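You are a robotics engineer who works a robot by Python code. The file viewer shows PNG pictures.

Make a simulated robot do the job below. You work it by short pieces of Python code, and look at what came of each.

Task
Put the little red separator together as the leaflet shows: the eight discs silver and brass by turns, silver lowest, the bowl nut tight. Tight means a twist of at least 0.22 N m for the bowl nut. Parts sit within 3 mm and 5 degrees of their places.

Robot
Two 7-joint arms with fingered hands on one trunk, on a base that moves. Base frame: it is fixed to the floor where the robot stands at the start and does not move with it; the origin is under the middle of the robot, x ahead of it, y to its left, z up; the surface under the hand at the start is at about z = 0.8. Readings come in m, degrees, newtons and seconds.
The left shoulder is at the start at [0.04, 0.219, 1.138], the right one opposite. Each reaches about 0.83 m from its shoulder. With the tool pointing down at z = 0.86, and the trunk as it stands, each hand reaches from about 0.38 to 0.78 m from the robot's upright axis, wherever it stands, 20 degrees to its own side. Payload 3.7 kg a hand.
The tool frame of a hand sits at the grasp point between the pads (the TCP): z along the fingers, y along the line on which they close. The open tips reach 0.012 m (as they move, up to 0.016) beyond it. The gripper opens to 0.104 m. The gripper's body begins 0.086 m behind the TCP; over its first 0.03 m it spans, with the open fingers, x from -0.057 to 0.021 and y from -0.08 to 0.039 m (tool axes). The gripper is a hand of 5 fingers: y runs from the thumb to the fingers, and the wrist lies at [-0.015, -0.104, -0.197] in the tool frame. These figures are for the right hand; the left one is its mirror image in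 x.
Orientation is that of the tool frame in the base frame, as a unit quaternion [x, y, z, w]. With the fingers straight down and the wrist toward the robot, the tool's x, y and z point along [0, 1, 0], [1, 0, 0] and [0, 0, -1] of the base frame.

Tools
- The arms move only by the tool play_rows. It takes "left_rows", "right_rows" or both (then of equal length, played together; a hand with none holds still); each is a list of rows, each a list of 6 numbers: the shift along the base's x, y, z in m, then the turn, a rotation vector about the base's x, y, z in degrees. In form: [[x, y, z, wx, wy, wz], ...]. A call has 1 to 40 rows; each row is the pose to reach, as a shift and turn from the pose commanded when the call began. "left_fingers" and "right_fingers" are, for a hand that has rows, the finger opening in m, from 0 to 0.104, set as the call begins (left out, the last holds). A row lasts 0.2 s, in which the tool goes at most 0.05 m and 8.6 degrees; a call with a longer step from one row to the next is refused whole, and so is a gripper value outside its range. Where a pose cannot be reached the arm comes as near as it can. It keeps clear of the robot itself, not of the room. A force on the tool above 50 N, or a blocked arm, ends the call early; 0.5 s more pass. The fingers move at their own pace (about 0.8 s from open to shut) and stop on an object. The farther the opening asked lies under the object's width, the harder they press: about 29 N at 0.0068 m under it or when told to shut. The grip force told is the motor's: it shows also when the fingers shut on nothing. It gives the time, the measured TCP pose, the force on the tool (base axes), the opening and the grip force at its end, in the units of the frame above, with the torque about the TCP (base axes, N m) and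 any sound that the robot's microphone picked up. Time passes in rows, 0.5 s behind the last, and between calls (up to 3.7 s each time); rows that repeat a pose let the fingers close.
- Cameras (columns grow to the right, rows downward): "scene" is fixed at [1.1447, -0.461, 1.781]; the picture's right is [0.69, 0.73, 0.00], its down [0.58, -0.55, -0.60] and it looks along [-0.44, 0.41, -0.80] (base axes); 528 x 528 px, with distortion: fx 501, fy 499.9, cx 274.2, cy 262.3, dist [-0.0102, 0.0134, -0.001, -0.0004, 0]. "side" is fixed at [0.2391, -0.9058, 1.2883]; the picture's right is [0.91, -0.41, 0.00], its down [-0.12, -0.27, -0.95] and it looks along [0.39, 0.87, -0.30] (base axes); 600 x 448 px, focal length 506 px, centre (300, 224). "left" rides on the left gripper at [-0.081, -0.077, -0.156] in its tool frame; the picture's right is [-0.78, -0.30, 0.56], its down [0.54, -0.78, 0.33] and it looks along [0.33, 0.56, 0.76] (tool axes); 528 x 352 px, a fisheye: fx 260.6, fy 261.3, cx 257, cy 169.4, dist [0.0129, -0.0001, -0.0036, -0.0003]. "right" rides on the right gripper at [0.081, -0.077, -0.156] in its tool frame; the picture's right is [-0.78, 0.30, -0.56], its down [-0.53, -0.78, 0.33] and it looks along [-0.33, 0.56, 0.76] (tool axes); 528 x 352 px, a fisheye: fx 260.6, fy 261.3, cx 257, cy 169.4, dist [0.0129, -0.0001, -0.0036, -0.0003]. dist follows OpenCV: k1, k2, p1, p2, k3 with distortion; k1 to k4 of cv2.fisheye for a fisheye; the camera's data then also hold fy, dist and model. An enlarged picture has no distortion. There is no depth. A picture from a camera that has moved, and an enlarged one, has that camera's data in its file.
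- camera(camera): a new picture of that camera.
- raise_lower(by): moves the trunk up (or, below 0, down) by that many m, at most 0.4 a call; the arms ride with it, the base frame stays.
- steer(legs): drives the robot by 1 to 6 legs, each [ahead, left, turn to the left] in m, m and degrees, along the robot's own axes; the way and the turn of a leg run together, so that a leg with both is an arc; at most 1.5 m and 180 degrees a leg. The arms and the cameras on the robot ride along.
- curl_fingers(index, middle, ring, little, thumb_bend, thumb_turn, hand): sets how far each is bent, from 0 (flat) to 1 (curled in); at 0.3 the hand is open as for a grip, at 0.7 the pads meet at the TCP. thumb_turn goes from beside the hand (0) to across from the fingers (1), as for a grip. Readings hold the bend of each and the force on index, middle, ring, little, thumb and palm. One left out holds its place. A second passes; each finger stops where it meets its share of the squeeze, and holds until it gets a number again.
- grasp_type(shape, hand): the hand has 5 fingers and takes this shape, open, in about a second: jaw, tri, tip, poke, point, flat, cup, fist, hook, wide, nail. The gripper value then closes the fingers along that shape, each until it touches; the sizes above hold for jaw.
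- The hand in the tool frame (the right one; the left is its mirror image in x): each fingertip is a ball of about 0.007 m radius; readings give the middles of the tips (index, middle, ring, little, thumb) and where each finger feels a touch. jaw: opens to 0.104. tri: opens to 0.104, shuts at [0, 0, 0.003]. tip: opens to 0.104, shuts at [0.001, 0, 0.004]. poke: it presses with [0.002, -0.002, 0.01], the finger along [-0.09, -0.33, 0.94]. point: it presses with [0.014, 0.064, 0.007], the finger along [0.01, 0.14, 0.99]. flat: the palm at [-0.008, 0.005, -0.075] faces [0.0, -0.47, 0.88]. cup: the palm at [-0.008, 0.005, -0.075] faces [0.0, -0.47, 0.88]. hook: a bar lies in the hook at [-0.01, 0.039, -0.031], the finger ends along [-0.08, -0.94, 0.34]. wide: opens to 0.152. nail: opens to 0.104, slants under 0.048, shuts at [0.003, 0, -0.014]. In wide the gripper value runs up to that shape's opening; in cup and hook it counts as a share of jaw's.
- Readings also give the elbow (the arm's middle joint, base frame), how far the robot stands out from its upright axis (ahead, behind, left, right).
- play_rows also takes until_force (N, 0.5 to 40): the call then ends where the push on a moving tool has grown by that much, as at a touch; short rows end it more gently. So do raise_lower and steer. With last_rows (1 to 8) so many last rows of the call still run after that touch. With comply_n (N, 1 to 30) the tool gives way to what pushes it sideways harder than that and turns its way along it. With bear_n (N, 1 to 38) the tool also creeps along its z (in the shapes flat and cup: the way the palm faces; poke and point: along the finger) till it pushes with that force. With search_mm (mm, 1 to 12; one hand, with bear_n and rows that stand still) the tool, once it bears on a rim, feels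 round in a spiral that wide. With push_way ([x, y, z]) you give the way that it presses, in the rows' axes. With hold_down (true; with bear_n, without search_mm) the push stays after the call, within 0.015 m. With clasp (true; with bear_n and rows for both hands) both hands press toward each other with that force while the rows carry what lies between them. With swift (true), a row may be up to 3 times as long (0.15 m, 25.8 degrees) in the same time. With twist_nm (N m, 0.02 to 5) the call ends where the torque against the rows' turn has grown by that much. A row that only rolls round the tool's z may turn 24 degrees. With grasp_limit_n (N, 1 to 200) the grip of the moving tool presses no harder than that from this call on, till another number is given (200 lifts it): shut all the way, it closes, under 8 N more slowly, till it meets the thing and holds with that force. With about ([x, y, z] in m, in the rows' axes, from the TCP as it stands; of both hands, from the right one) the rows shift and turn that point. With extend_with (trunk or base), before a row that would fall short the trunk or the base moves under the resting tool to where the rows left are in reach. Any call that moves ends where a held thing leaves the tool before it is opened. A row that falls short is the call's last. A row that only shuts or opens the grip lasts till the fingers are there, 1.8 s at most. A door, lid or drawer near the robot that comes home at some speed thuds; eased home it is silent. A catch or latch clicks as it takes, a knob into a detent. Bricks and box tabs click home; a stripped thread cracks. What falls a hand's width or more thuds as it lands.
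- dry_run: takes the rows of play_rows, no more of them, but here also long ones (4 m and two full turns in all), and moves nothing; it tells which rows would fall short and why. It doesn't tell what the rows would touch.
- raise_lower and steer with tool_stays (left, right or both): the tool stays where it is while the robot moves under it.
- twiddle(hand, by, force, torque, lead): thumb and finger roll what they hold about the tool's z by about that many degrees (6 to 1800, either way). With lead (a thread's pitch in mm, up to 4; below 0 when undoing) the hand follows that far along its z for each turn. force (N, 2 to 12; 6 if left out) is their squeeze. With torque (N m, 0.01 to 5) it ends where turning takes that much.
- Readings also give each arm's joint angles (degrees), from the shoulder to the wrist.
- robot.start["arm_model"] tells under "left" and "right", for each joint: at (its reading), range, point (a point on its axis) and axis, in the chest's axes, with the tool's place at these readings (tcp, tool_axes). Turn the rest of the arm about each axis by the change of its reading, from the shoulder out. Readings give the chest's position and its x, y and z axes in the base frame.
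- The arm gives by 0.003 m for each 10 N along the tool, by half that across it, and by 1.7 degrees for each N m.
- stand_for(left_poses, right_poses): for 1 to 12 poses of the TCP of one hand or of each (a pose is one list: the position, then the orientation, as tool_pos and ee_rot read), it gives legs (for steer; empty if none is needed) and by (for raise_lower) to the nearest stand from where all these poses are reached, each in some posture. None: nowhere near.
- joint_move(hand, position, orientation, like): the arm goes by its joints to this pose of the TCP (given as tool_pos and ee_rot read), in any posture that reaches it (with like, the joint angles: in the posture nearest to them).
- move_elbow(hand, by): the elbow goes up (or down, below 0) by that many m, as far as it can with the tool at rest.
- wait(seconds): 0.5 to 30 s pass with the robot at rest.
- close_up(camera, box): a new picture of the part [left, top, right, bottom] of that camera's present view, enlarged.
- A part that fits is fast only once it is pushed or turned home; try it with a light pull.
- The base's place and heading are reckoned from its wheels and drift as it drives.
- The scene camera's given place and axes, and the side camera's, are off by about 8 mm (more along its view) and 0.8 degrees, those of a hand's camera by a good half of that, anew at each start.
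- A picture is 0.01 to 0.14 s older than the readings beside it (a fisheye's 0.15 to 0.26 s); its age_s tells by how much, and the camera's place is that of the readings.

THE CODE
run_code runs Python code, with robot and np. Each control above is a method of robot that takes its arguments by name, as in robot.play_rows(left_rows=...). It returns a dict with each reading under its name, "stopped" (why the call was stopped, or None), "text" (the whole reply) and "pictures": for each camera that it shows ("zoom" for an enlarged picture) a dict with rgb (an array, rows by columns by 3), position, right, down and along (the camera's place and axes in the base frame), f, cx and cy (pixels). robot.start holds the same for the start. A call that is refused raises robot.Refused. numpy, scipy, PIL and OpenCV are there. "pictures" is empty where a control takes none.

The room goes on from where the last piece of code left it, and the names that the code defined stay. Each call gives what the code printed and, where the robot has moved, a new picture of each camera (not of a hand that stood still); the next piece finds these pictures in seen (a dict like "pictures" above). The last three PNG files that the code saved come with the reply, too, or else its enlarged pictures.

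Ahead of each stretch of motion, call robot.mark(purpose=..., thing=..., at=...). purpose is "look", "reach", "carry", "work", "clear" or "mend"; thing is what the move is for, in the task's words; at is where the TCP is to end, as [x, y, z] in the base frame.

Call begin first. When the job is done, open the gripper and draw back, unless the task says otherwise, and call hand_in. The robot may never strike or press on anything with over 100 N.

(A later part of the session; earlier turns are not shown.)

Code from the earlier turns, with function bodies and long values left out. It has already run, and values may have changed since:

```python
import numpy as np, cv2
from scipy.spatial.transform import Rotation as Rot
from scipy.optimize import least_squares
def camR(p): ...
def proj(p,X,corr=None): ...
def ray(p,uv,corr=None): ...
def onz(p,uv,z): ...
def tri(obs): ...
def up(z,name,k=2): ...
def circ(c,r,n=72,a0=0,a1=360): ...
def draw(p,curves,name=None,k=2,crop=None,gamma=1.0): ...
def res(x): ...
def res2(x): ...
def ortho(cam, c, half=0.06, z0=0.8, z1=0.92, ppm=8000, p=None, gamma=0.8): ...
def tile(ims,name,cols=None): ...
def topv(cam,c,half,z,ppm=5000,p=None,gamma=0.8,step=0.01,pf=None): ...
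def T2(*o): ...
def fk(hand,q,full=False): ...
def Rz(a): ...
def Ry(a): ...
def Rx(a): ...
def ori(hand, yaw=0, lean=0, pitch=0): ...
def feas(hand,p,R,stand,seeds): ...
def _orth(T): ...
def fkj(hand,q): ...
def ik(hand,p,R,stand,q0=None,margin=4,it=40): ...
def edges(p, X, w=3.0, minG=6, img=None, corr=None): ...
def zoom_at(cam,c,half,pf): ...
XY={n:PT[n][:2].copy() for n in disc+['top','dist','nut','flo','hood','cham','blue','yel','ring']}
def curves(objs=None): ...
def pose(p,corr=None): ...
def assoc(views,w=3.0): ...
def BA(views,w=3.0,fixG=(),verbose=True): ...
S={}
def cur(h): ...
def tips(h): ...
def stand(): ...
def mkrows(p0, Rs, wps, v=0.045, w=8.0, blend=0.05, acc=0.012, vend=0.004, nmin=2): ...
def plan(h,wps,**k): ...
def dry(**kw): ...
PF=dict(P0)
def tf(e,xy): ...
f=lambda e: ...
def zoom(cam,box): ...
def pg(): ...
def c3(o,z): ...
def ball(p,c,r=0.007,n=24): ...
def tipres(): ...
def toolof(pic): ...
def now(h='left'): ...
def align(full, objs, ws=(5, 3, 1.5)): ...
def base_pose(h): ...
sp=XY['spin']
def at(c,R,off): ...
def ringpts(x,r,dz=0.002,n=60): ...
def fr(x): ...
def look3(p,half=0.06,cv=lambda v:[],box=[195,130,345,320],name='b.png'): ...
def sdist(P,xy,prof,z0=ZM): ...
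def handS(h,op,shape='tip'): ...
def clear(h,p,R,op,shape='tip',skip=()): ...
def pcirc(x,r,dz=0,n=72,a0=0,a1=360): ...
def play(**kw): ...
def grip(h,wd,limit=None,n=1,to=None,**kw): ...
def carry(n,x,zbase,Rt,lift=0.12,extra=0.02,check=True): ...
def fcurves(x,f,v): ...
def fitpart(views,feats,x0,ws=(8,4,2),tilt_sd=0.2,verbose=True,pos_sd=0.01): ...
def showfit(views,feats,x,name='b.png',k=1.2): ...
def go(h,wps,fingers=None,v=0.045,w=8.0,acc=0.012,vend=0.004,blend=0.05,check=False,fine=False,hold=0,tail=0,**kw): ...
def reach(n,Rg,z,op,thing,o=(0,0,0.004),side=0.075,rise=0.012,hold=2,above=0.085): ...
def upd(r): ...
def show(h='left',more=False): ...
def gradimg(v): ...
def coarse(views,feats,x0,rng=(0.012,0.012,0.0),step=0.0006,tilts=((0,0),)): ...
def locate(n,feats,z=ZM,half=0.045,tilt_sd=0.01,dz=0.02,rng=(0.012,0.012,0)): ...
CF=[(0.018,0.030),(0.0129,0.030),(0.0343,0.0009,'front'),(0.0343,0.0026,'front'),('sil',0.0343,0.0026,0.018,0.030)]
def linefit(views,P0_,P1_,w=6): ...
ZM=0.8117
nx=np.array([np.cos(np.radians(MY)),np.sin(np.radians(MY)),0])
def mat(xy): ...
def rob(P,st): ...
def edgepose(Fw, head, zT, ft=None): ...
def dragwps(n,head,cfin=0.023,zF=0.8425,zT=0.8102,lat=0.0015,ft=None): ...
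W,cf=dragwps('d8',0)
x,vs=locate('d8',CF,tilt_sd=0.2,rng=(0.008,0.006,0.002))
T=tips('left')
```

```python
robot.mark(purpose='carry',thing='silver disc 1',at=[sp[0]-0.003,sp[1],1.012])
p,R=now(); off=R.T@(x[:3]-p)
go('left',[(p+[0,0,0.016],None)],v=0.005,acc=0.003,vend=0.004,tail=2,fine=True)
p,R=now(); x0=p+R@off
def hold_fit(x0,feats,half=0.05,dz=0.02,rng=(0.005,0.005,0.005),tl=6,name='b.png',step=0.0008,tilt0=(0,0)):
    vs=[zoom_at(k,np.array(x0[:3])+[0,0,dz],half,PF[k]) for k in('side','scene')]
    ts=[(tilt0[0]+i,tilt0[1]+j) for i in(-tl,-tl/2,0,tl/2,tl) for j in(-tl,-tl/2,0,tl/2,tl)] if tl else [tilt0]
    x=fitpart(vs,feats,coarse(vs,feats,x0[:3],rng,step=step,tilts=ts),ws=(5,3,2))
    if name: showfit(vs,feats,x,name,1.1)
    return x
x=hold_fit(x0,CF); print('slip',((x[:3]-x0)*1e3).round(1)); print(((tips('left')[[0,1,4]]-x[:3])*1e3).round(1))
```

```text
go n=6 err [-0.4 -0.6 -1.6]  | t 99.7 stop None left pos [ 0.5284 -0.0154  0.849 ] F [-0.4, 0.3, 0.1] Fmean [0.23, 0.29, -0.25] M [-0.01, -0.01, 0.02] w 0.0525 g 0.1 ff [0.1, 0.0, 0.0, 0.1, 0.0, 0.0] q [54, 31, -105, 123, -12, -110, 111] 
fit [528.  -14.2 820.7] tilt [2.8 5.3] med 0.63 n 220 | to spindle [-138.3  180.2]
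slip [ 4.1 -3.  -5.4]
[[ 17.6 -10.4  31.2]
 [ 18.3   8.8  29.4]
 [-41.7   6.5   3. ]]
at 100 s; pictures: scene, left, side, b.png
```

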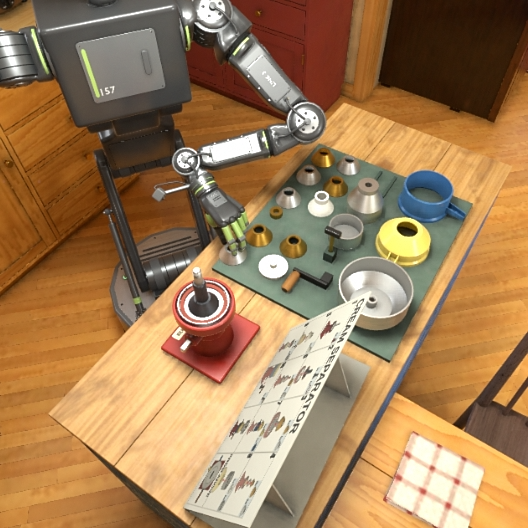

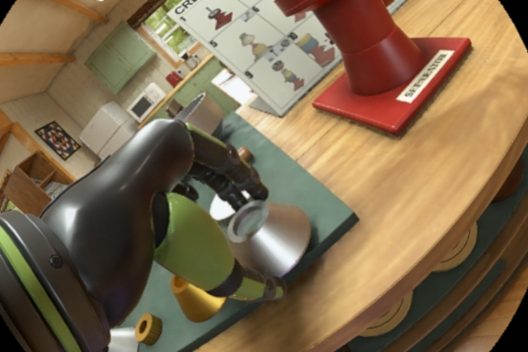

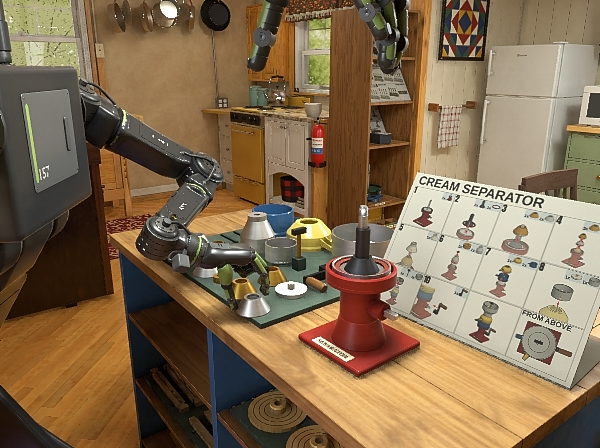

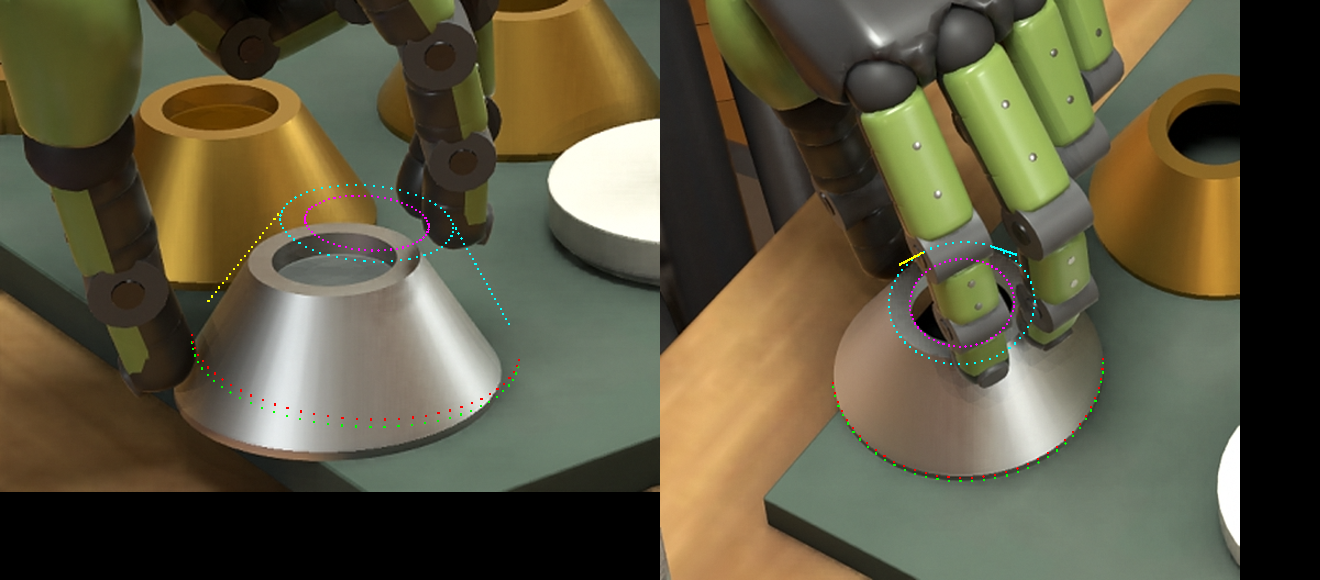

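```python
XY['d8']=np.array([0.5243,-0.0107])
x=hold_fit(c3('d8',ZM),CF,rng=(0.008,0.008,0.002),name=None); XY['d8']=x[:2].copy(); print(mat(x))
show('left',True); T=tips('left'); print(((T[[0,1,4]]-[*x[:2],0.8])*1e3).round(1))
a,b,c=look3(c3('d8',0.83)-[0.008,0,0],0.05,lambda v:[ball(v,t) for t in T[[0,1,4]]]+[c_ for f in CF for c_ in fcurves(x,f,v)])
```

```text
fit [524.7 -11.7 811.7] tilt [-0.   0.1] med 0.36 n 432 | to spindle [-141.6  182.8]
[0.02090096 0.05955496]
t 99.7 stop None left pos [ 0.5284 -0.0154  0.849 ] F [-0.4, 0.3, 0.1] Fmean [0.23, 0.29, -0.25] M [-0.01, -0.01, 0.02] w 0.0525 g 0.1 ff [0.1, 0.0, 0.0, 0.1, 0.0, 0.0] q [54, 31, -105, 123, -12, -110, 111] 
  tips [[-0.0082, 0.0173, 0.005], [0.0111, 0.0161, 0.0065], [0.0248, -0.007, -0.0552], [0.0373, -0.0077, -0.0615], [0.005, -0.0492, 0.0042]] bend [0.61, 0.61, 0.95, 0.96, 0.34, 1.0] R [[0.061, 0.898, 0.435], [0.998, -0.056, -0.023], [0.003, 0.436, -0.9]] elbow [0.4871, 0.2618, 1.0404] chest [0.109, 0.0203, 1.2106]
[[ 20.9 -13.   52. ]
 [ 21.7   6.3  50.1]
 [-38.4   3.9  23.8]]
at 100 s; pictures: b.png
```

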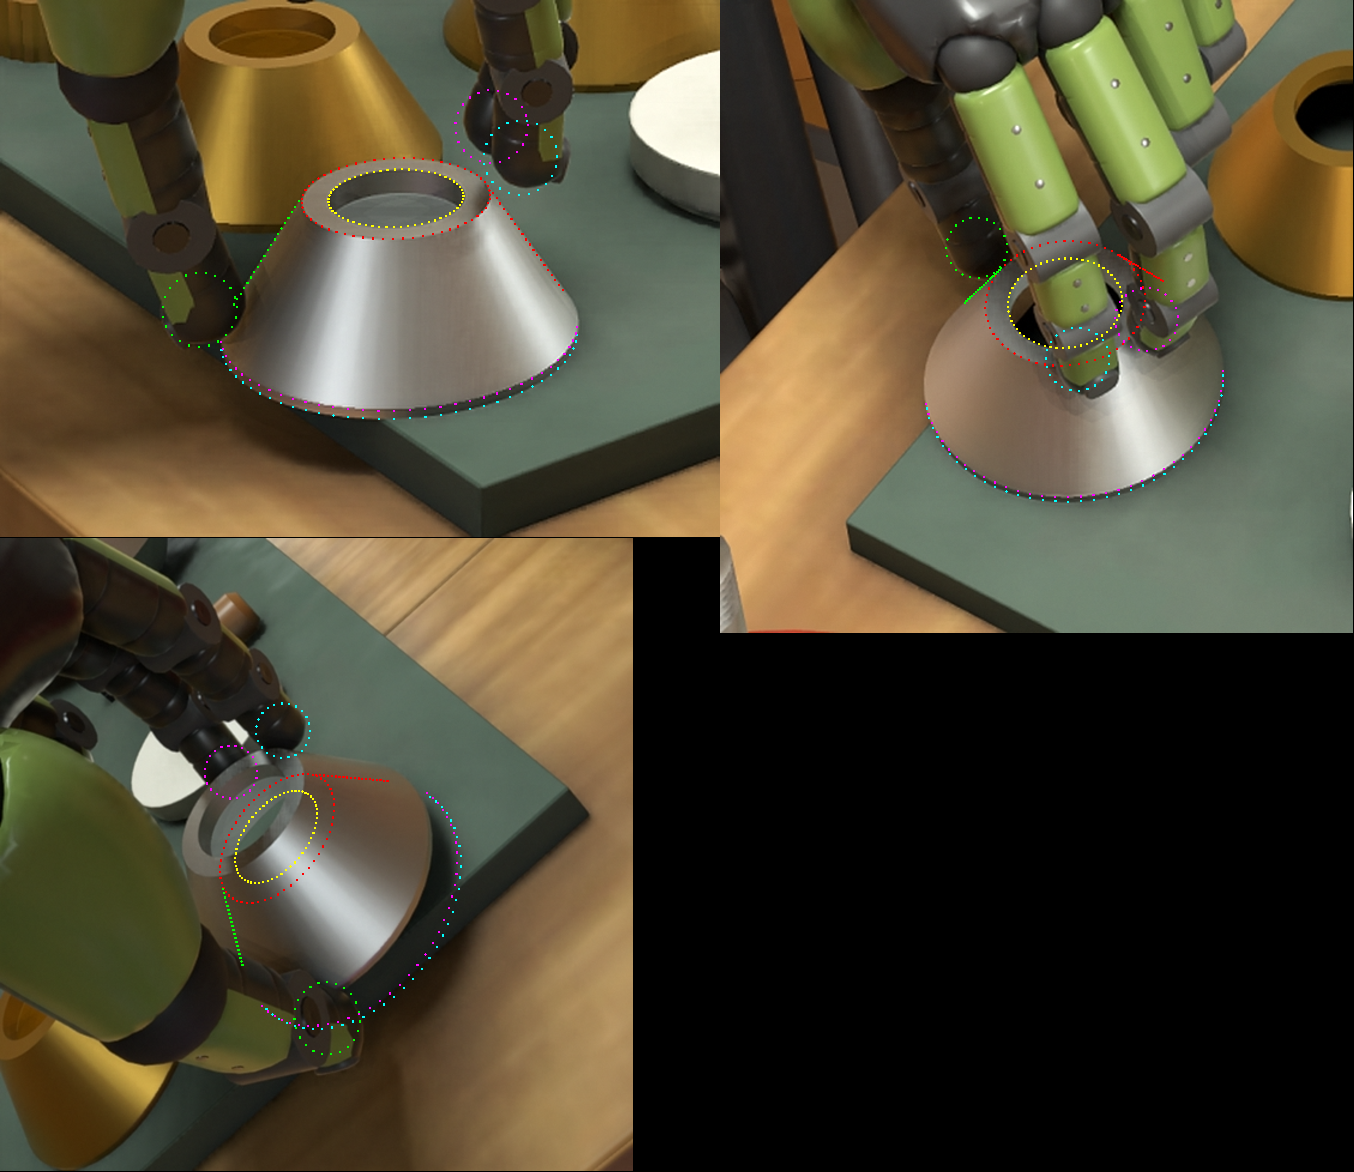

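```python
c=zoom('left',[215,175,330,310])
up(c,'c.png',2)
full=dict(PF['left'])
y=coarse([c],CF[:4],np.array([0.525,-0.0115,0.823]),rng=(0.006,0.006,0.006),step=0.0008,tilts=[(i,j) for i in range(-12,13,3) for j in range(-12,13,3)])
y=fitpart([c],CF,y,ws=(6,4,2)); showfit([c],CF,y,'b.png',2)
Rm=Rot.from_rotvec([y[3],y[4],0]).as_matrix(); print((((T[[0,1,4]]-y[:3])@Rm)*1e3).round(1))
```

```text
fit [523.2 -10.4 825.3] tilt [ 3.2 -0.4] med 0.38 n 197 | to spindle [-143.1  184. ]
[[ 22.6 -12.8  27.2]
 [ 23.3   6.4  24.4]
 [-36.9   2.6  -1.4]]
at 100 s; pictures: c.png, b.png
```

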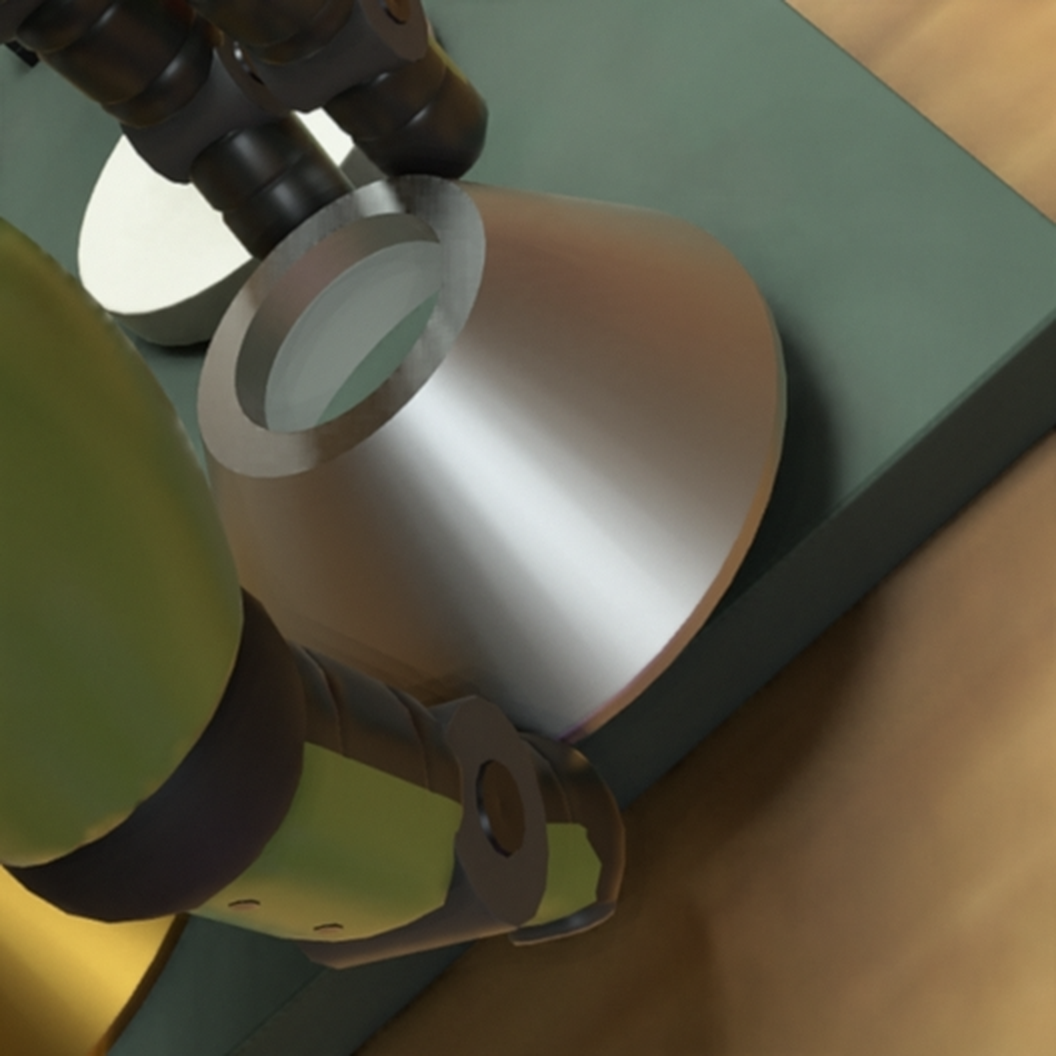

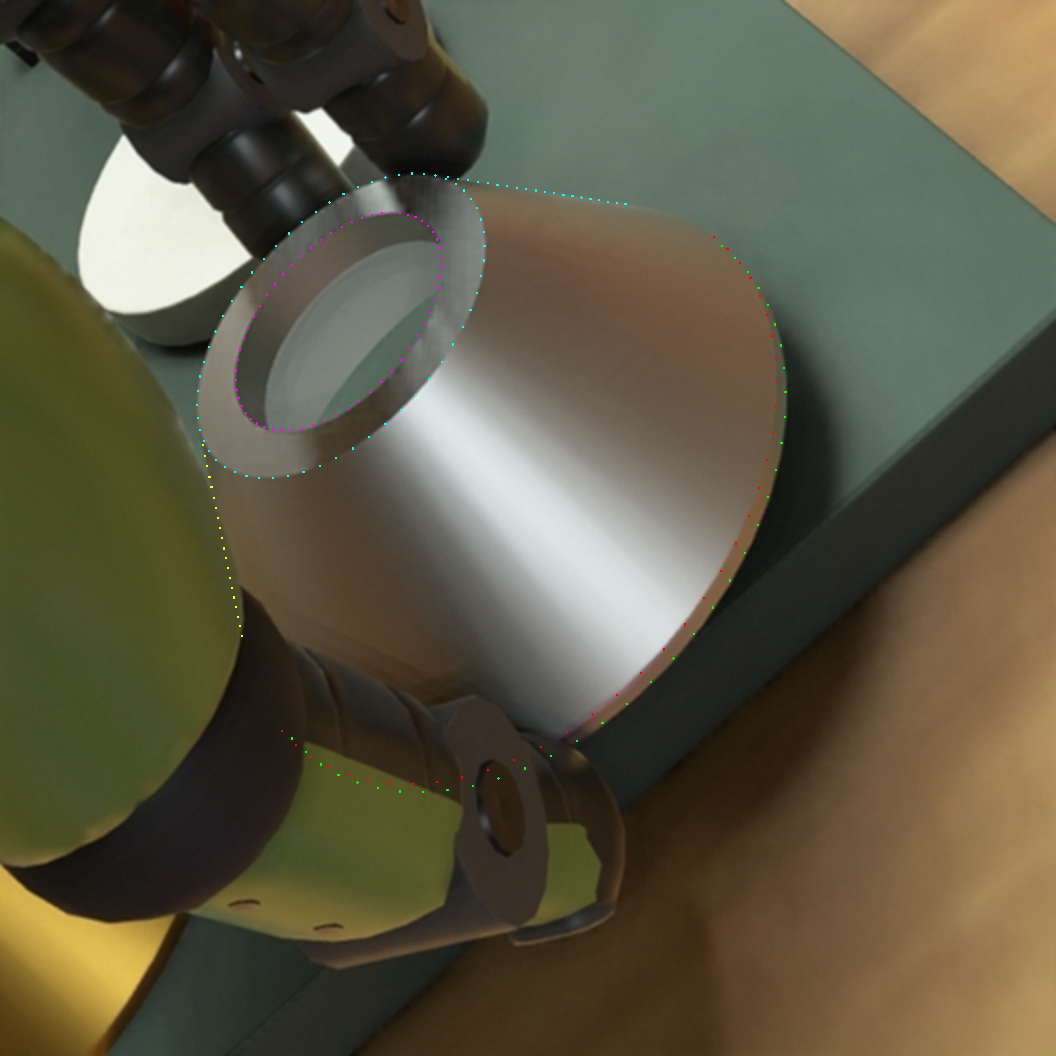

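```python
p,R=now()
robot.mark(purpose='mend',thing='silver disc 1',at=[0.517,-0.012,0.828])
go('left',[(p+[0,0,0.016],None)],v=0.012,acc=0.008,vend=0.008)
ft0=np.array([[-0.0075,0.0372,0.0045],[0.009,0.0372,0.0042],[0,0,0],[0,0,0],[0.0003,-0.0375,0.003]])
W,cf=dragwps('d8',0,cfin=0.020,zF=0.842,zT=0.8095,lat=0,ft=ft0)
go('left',[(W[1][0]+[0,0,0.016],W[1][1])],fingers=0.0605,v=0.012,acc=0.008,tail=1,grasp_limit_n=200); show('left',True)
```

```text
go n=3 err [-0.4 -0.5 -0.1]  | t 100.8 stop None left pos [ 0.528  -0.0159  0.8649] F [-0.2, 0.0, -0.3] Fmean None M [-0.03, 0.06, -0.03] w 0.0514 g 0.0 ff [0.1, 0.0, 0.0, 0.0, 0.0, 0.0] q [55, 31, -104, 125, -11, -112, 110] 
go n=4 err [ 2.2 -0.4  0. ] [-0.  -0.2 -0. ] | t 101.7 stop None left pos [ 0.5181 -0.0126  0.8536] F [0.2, -0.5, 0.0] Fmean None M [-0.01, 0.01, -0.01] w 0.0591 g 0.1 ff [0.0, 0.0, 0.1, 0.0, 0.0, 0.0] q [54, 32, -96, 126, 4, -109, 110] 
t 101.7 stop None left pos [ 0.5181 -0.0126  0.8536] F [0.2, -0.5, 0.0] Fmean None M [-0.01, 0.01, -0.01] w 0.0591 g 0.1 ff [0.0, 0.0, 0.1, 0.0, 0.0, 0.0] q [54, 32, -96, 126, 4, -109, 110] 
  tips [[-0.0081, 0.0368, 0.0042], [0.0074, 0.038, 0.0045], [0.0248, -0.007, -0.0552], [0.0373, -0.0077, -0.0615], [-0.0005, -0.0381, 0.0033]] bend [0.47, 0.46, 0.95, 0.96, 0.47, 1.0] R [[0.006, 0.972, 0.235], [1.0, -0.006, -0.002], [-0.001, 0.235, -0.972]] elbow [0.4875, 0.2721, 1.0453] chest [0.1094, 0.0198, 1.2106]
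at 102 s; pictures: scene, left, side
```

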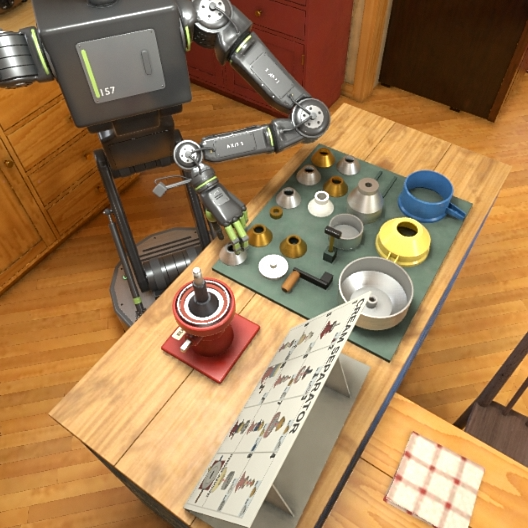

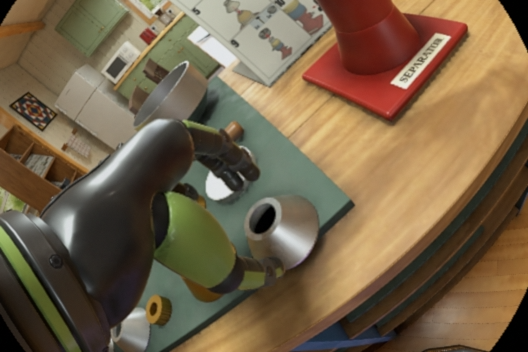

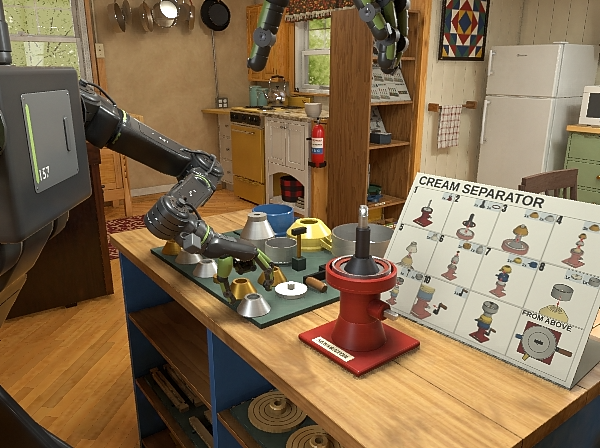

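```python
FT=np.array(S['left_fingertips'])
W,cf=dragwps('d8',0,cfin=0.0195,zF=0.842,zT=0.8095,lat=0,ft=FT)
go('left',[(*edgepose(c3('d8',0.842)+[0.027,0,0],0,0.822,FT),0.004),W[3]],v=0.008,w=3,acc=0.004,vend=0.003,tail=2,check=True)
XY['d8']=cf[:2]; x,vs=locate('d8',CF,rng=(0.006,0.006,0)); XY['d8']=x[:2].copy(); print(mat(x)); T=tips('left')
print(((T[[0,1,4]]-c3('d8',0.8))*1e3).round(1))
a,b,c=look3(c3('d8',0.825)-[0.008,0,0],0.05,lambda v:[ball(v,t) for t in T[[0,1,4]]])
```

```text
go n=10 err [0.  0.5 0.6] [ 0.1 -0.2  0.1] | t 103.9 stop None left pos [ 0.5121 -0.0108  0.8299] F [0.3, 0.2, 1.2] Fmean [0.02, -0.59, 0.73] M [0.01, 0.03, -0.03] w 0.0596 g 0.1 ff [0.1, 0.1, 0.0, 0.0, 0.6, 0.0] q [50, 28, -107, 120, -14, -114, 115] touch [None, None, None, None, [-0.0041, -0.0425, 0.0129]]
fit [523.  -11.3 811.7] tilt [0.  0.2] med 0.38 n 437 | to spindle [-143.2  183.2]
[0.0194402  0.06035875]
[[ 23.8  -7.6  42.5]
 [ 25.    7.9  42.8]
 [-43.6   0.   10. ]]
at 104 s; pictures: scene, left, side, b.png
```

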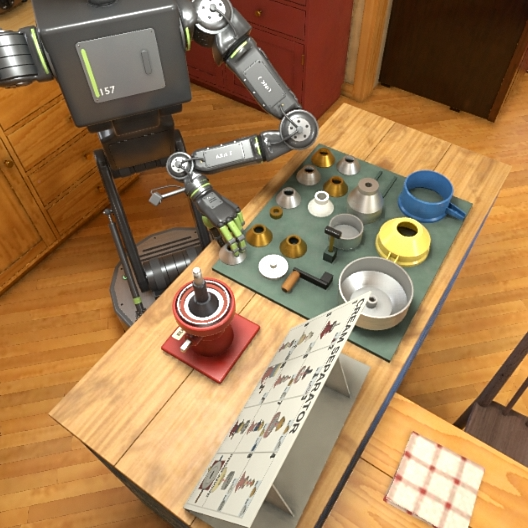

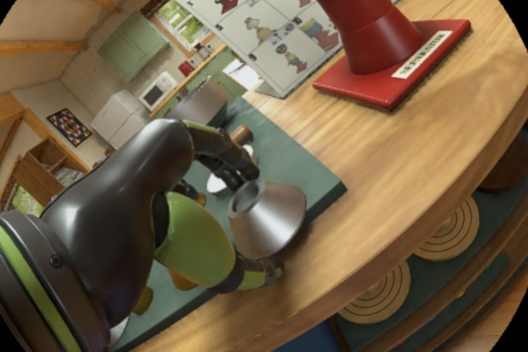

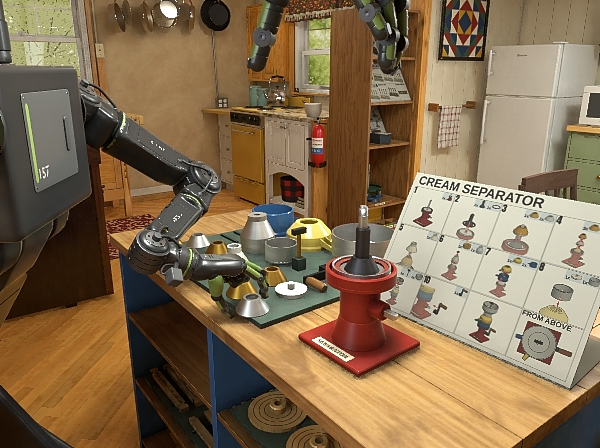

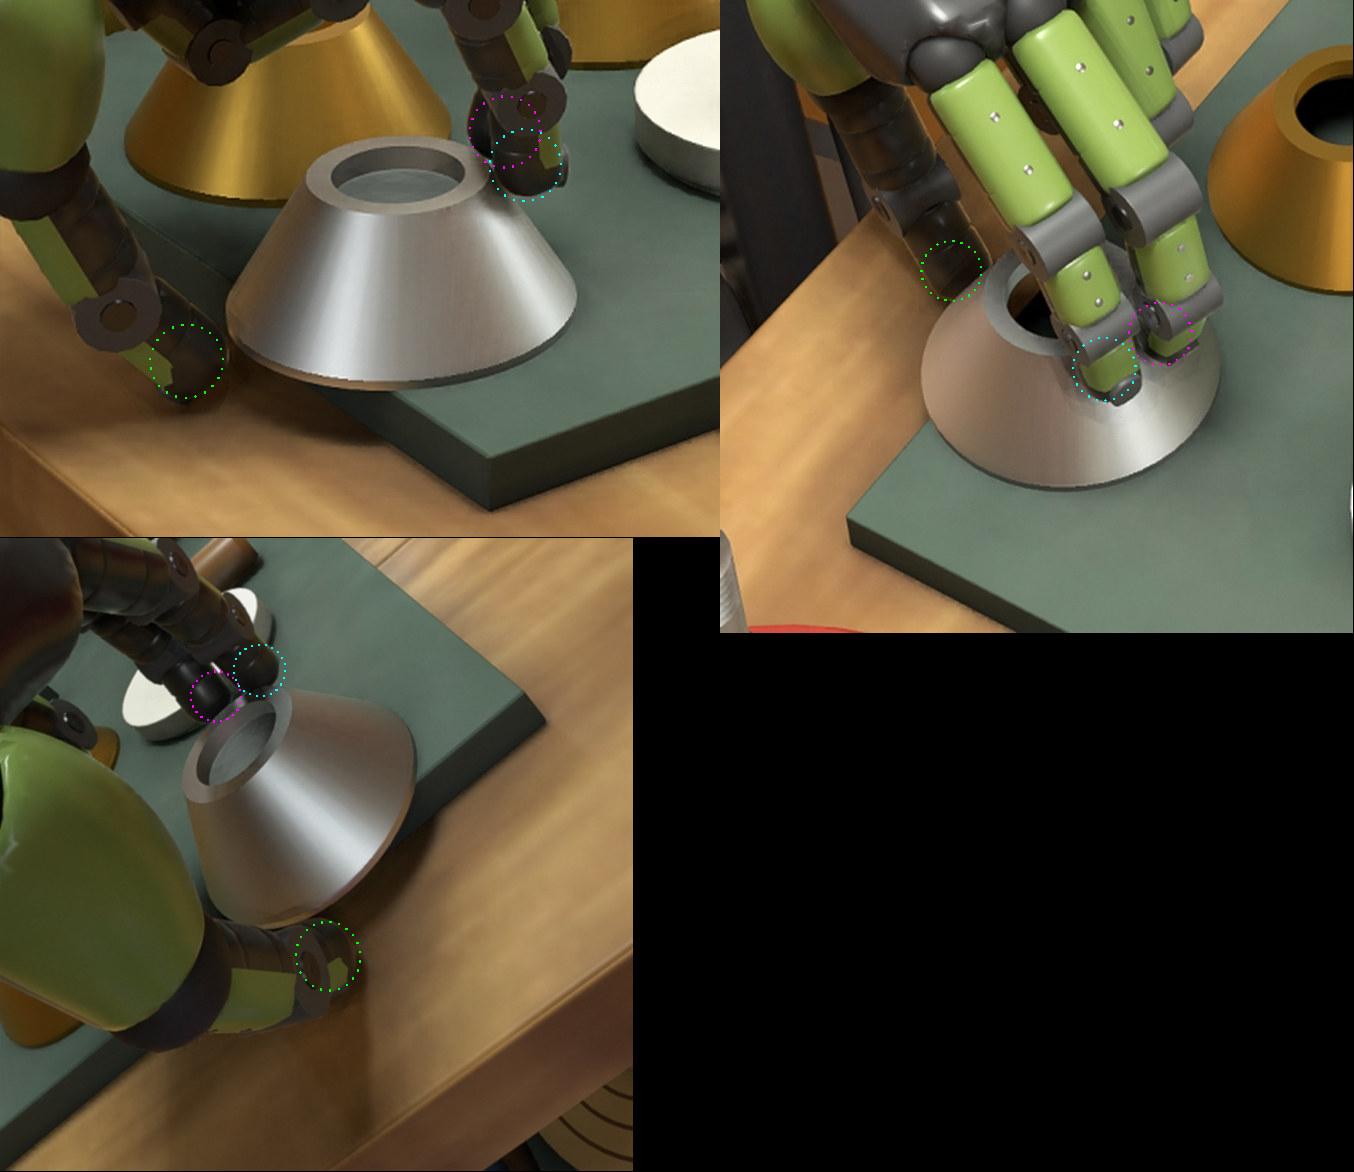

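```python
play(left_rows=[[0,0,-0.0009,0,0,0]]*8,left_fingers=0.0,grasp_limit_n=7); now(); show('left',True)
x,vs=locate('d8',CF,tilt_sd=0.2,rng=(0.005,0.004,0.002)); T=tips('left'); print(((T[[0,1,4]]-[*x[:2],0.8])*1e3).round(1))
a,b,c=look3(c3('d8',0.825)-[0.008,0,0],0.05,lambda v:[ball(v,t) for t in T[[0,1,4]]])
```

```text
t 106.1 stop None left pos [ 0.5128 -0.0107  0.8288] F [-1.1, 0.0, 1.0] Fmean [-0.26, -0.02, 1.36] M [0.0, 0.01, -0.03] w 0.0534 g 7.2 ff [4.0, 2.7, 0.0, 0.1, 6.5, 0.0] q [50, 28, -107, 120, -14, -114, 115] touch [[-0.0083, 0.0298, 0.0046], [0.0059, 0.0279, 0.0044], None, None, [-0.0004, -0.0282, 0.0039]]
  tips [[-0.0092, 0.034, 0.0034], [0.0075, 0.0334, 0.0035], [0.0252, -0.0052, -0.065], [0.0377, -0.0041, -0.071], [-0.0001, -0.0347, 0.0028]] bend [0.49, 0.5, 1.0, 1.0, 0.5, 1.0] R [[-0.0, 0.896, 0.445], [1.0, -0.001, 0.002], [0.002, 0.445, -0.896]] elbow [0.4773, 0.253, 1.022] chest [0.1082, 0.0186, 1.2106]
fit [522.2 -11.3 811.7] tilt [0.  0.1] med 0.39 n 429 | to spindle [-144.1  183.1]
[[ 22.6  -8.6  40.9]
 [ 22.1   8.1  40.6]
 [-39.2   0.5  10.9]]
at 106 s; pictures: scene, left, side, b.png
```

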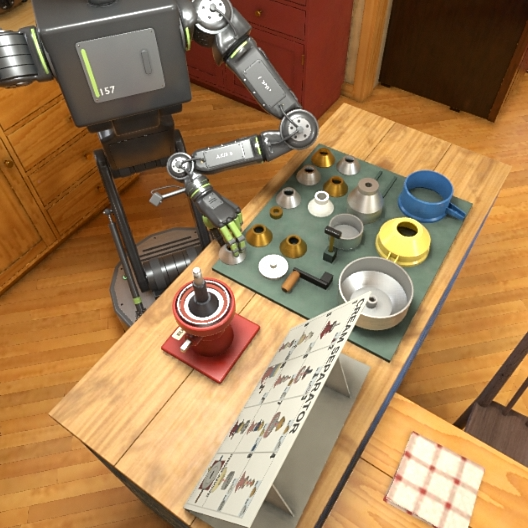

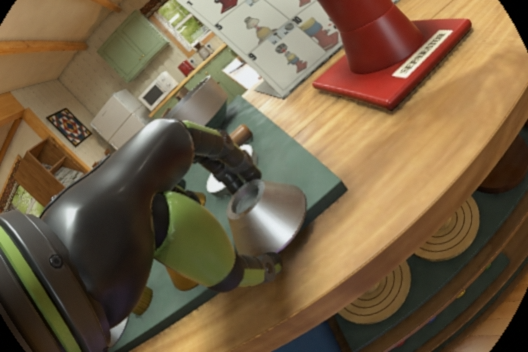

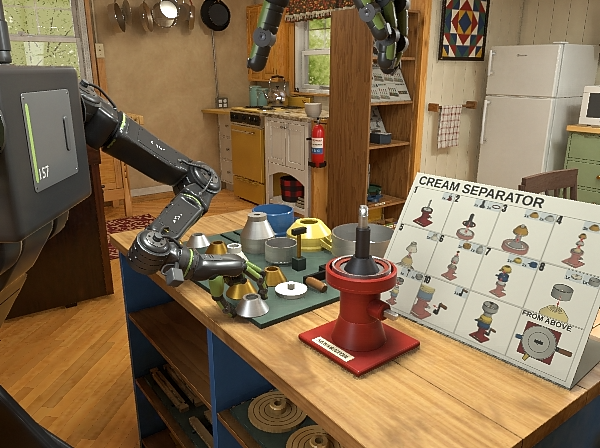

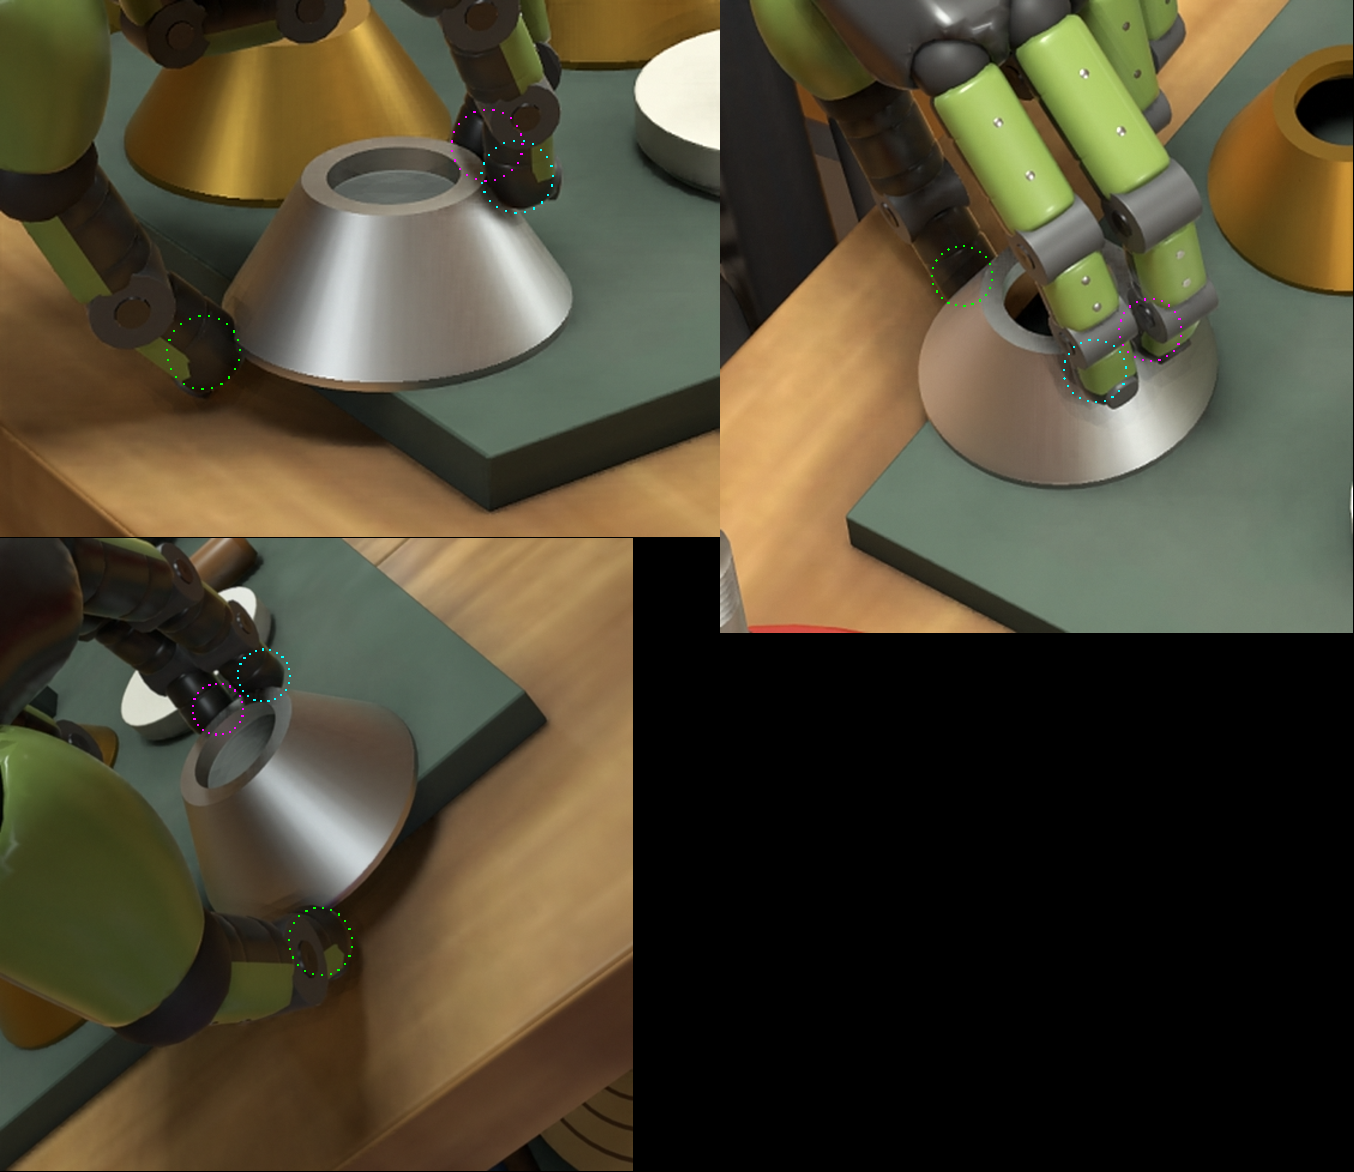

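```python
robot.mark(purpose='carry',thing='silver disc 1',at=[sp[0]-0.009,sp[1],1.02])
p,R=now(); off=R.T@(x[:3]-p)
go('left',[(p+[0,0,0.012],None)],v=0.005,acc=0.003,vend=0.004,tail=6,fine=True); show('left',True)
p,R=now(); x0=p+R@off
x=hold_fit(x0,CF,rng=(0.004,0.004,0.012),tl=3); print('slip',((x[:3]-x0)*1e3).round(1)); print(((tips('left')[[0,1,4]]-x[:3])*1e3).round(1))
```

```text
go n=10 err [-1.6  1.  -1.9]  | t 108.2 stop None left pos [ 0.5112 -0.0098  0.8389] F [0.2, -0.1, -0.4] Fmean [-0.31, -0.09, -0.3] M [-0.02, -0.02, 0.01] w 0.053 g 7.0 ff [3.7, 2.7, 0.0, 0.0, 6.3, 0.0] q [50, 28, -105, 122, -14, -115, 113] touch [[-0.0077, 0.0296, 0.0052], [0.0065, 0.0283, 0.0039], None, None, [-0.0007, -0.0287, 0.0031]]
t 108.2 stop None left pos [ 0.5112 -0.0098  0.8389] F [0.2, -0.1, -0.4] Fmean [-0.31, -0.09, -0.3] M [-0.02, -0.02, 0.01] w 0.053 g 7.0 ff [3.7, 2.7, 0.0, 0.0, 6.3, 0.0] q [50, 28, -105, 122, -14, -115, 113] touch [[-0.0077, 0.0296, 0.0052], [0.0065, 0.0283, 0.0039], None, None, [-0.0007, -0.0287, 0.0031]]
  tips [[-0.0092, 0.034, 0.0034], [0.0075, 0.0334, 0.0035], [0.0246, -0.0043, -0.0665], [0.0377, -0.0041, -0.071], [-0.0001, -0.0347, 0.0028]] bend [0.49, 0.5, 1.0, 1.0, 0.5, 1.0] R [[0.0, 0.896, 0.445], [1.0, -0.001, 0.001], [0.002, 0.445, -0.896]] elbow [0.4758, 0.2548, 1.0182] chest [0.1079, 0.0201, 1.2103]
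fit [521.4 -11.  821.8] tilt [ 0.5 -0.2] med 0.32 n 428 | to spindle [-144.8  183.4]
slip [ 0.9 -0.6  0. ]
[[ 21.7  -8.   29.2]
 [ 21.2   8.7  28.9]
 [-40.1   1.2  -0.8]]
at 108 s; pictures: scene, left, side, b.png
```

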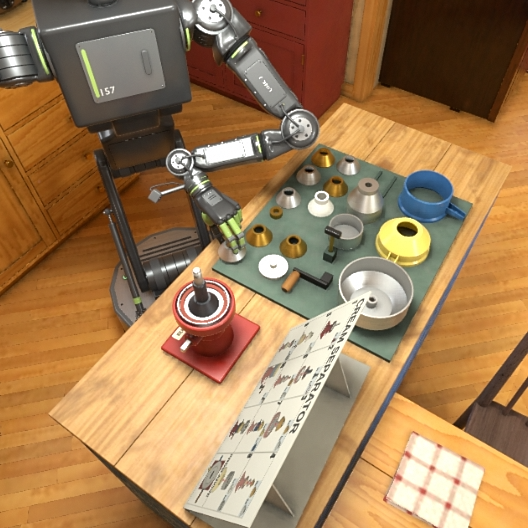

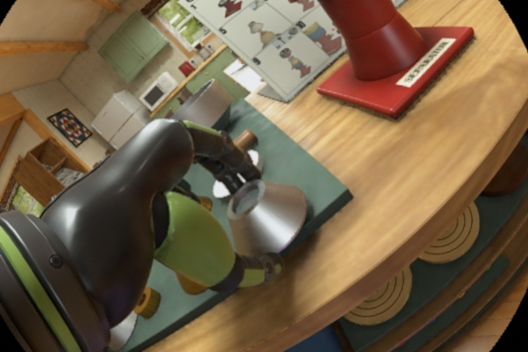

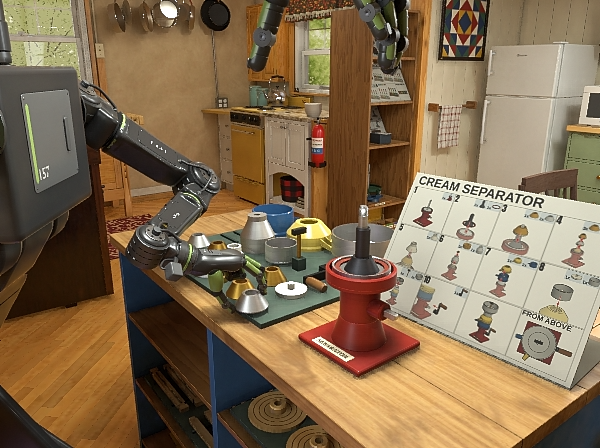

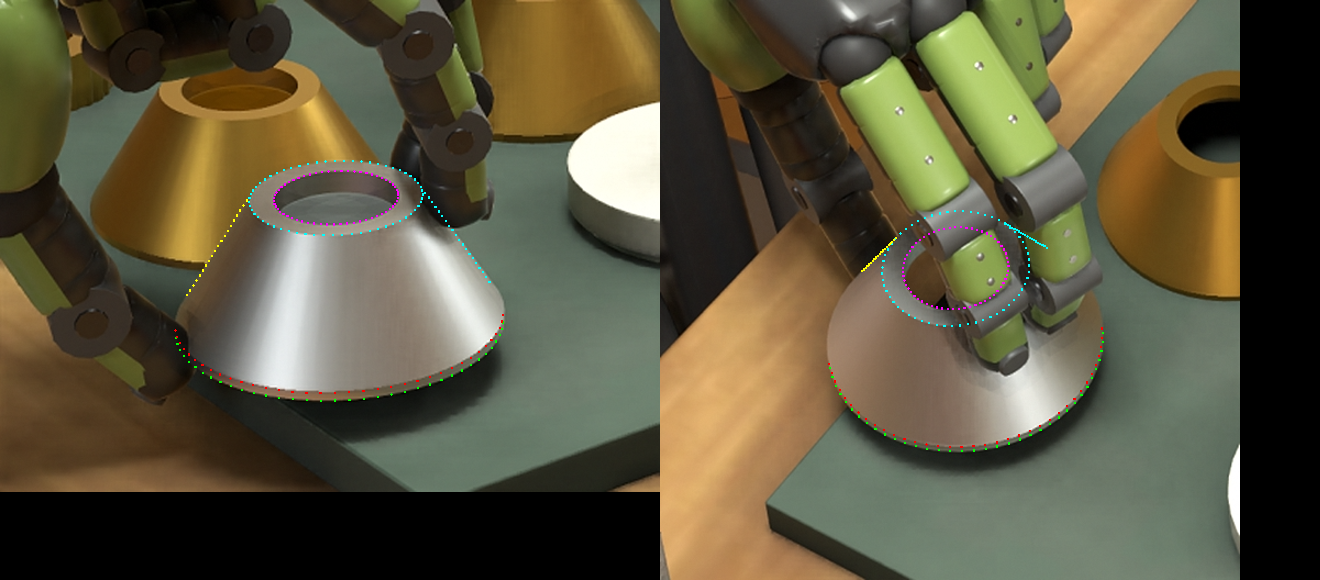

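```python
def carry(x,zbase,dyaw,lift=0.12,extra=0.02,v=0.04,acc=0.009,level=True,back=0.10):
    p,R=now(); off=R.T@(np.array(x[:3])-p); Q=Rot.from_rotvec([x[3],x[4],0]).as_matrix() if (level and len(x)>3) else np.eye(3)
    Rt=Rz(dyaw)@Q.T@R; tg=at([*sp,zbase],Rt,off); d=(p-tg)[:2]; d=d/np.linalg.norm(d)
    go('left',[(p+[0,0,lift]-np.r_[d*0.015,0],Rz(dyaw*0.4)@R,0.08),(tg+[*(d*back),extra],Rt,0.08),(tg+[0,0,extra*0.6],Rt,0.012),(tg,Rt)],check=True,v=v,acc=acc)
    p,R=now(); return p+R@off
x0=carry(x,1.070,-28)
x=hold_fit(x0,CF,tl=3); print('slip',((x[:3]-x0)*1e3).round(1)); print(((tips('left')[[0,1,4]]-x[:3])*1e3).round(1))
```

```text
>> stopped in row 16 (left hand): the held thing left the tool; the commanded pose is now the measured one
go n=16 err [-2.4 -0.4  7.2] [-0.1  0.  -0.1] | t 111.8 stop stopped in row 16 (left hand): the held thing left the tool; the commanded pose is now the measured one left pos [ 0.6556 -0.1888  1.0943] F [-0.3, 0.4, 0.3] Fmean None M [-0.03, -0.02, 0.01] w 0.031 g 0.1 ff [0.0, 0.1, 0.0, 0.1, 0.0, 0.1] q [80, 22, -75, 104, 24, -81, 71] 
fit [ 663.1 -192.2 1081. ] tilt [0.7 3. ] med 0.88 n 198 | to spindle [-3.2  2.2]
slip [-1.1  4.7  4.7]
[[  8.2 -16.3  18.2]
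 [ 16.6  -0.8  18.4]
 [-23.8   9.8  -0.4]]
at 113 s; pictures: scene, left, side, b.png
```

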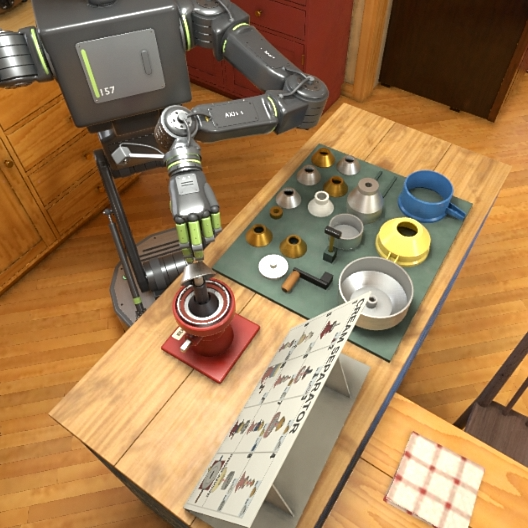

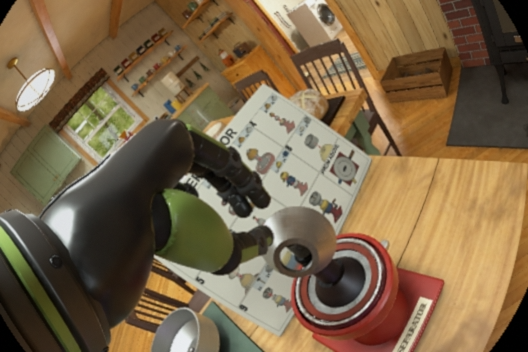

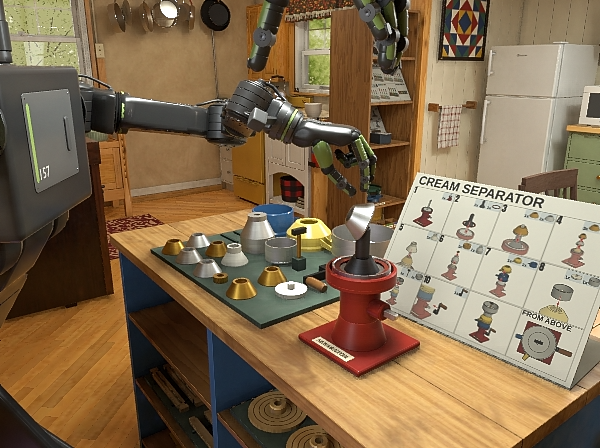

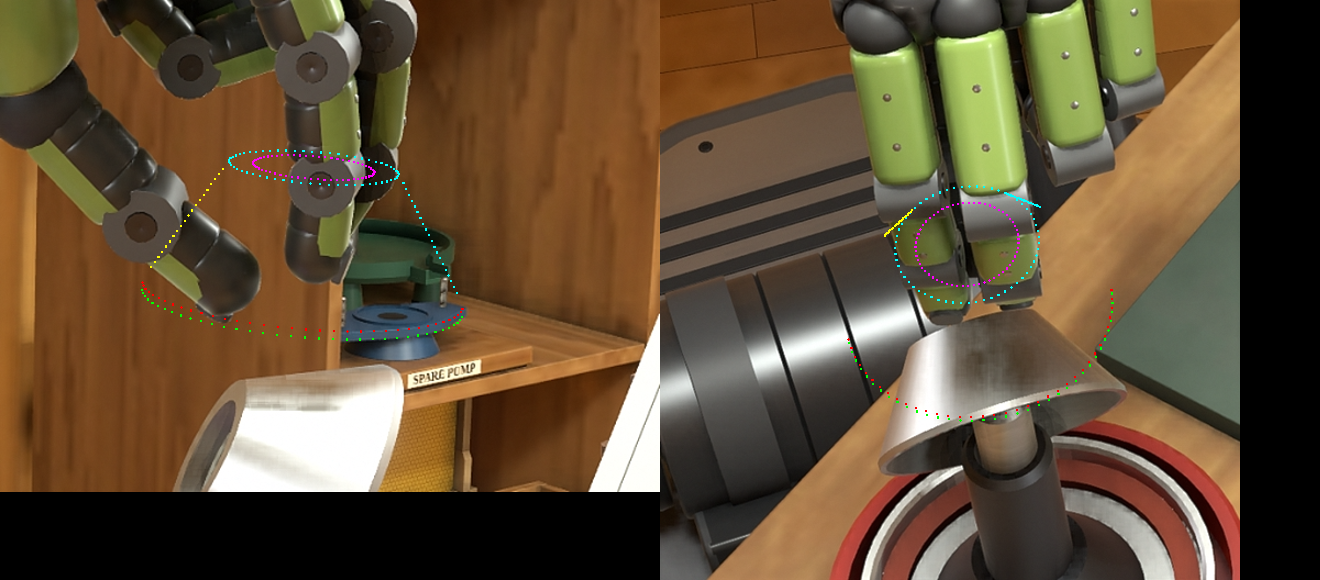

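```python
upd(robot.wait(seconds=0.5)); now(); show('left',True); print([l for l in S['text'].split('\n') if 'sound' in l or 'heard' in l])
a,b,c=look3(c3('spin',1.04),0.065,box=[240,150,400,330])
```

```text
t 113.4 stop None left pos [ 0.6558 -0.1909  1.0935] F [0.4, 0.3, 0.2] Fmean [0.19, -0.17, -0.09] M [0.02, 0.02, 0.0] w 0.0 g 6.5 ff [0.0, 0.0, 0.0, 0.0, 0.0, 0.0] q [80, 22, -75, 104, 24, -81, 71] 
  tips [[-0.0088, 0.0041, 0.0036], [0.0089, 0.0036, 0.0045], [0.0249, -0.0066, -0.0557], [0.0363, -0.0082, -0.0618], [-0.0003, -0.0075, 0.0033]] bend [0.7, 0.71, 0.95, 0.96, 0.7, 1.0] R [[0.472, 0.793, 0.385], [0.882, -0.419, -0.217], [-0.011, 0.442, -0.897]] elbow [0.5376, 0.195, 1.1608] chest [0.1093, 0.0183, 1.2105]
[]
at 113 s; pictures: scene, left, side, b.png
```

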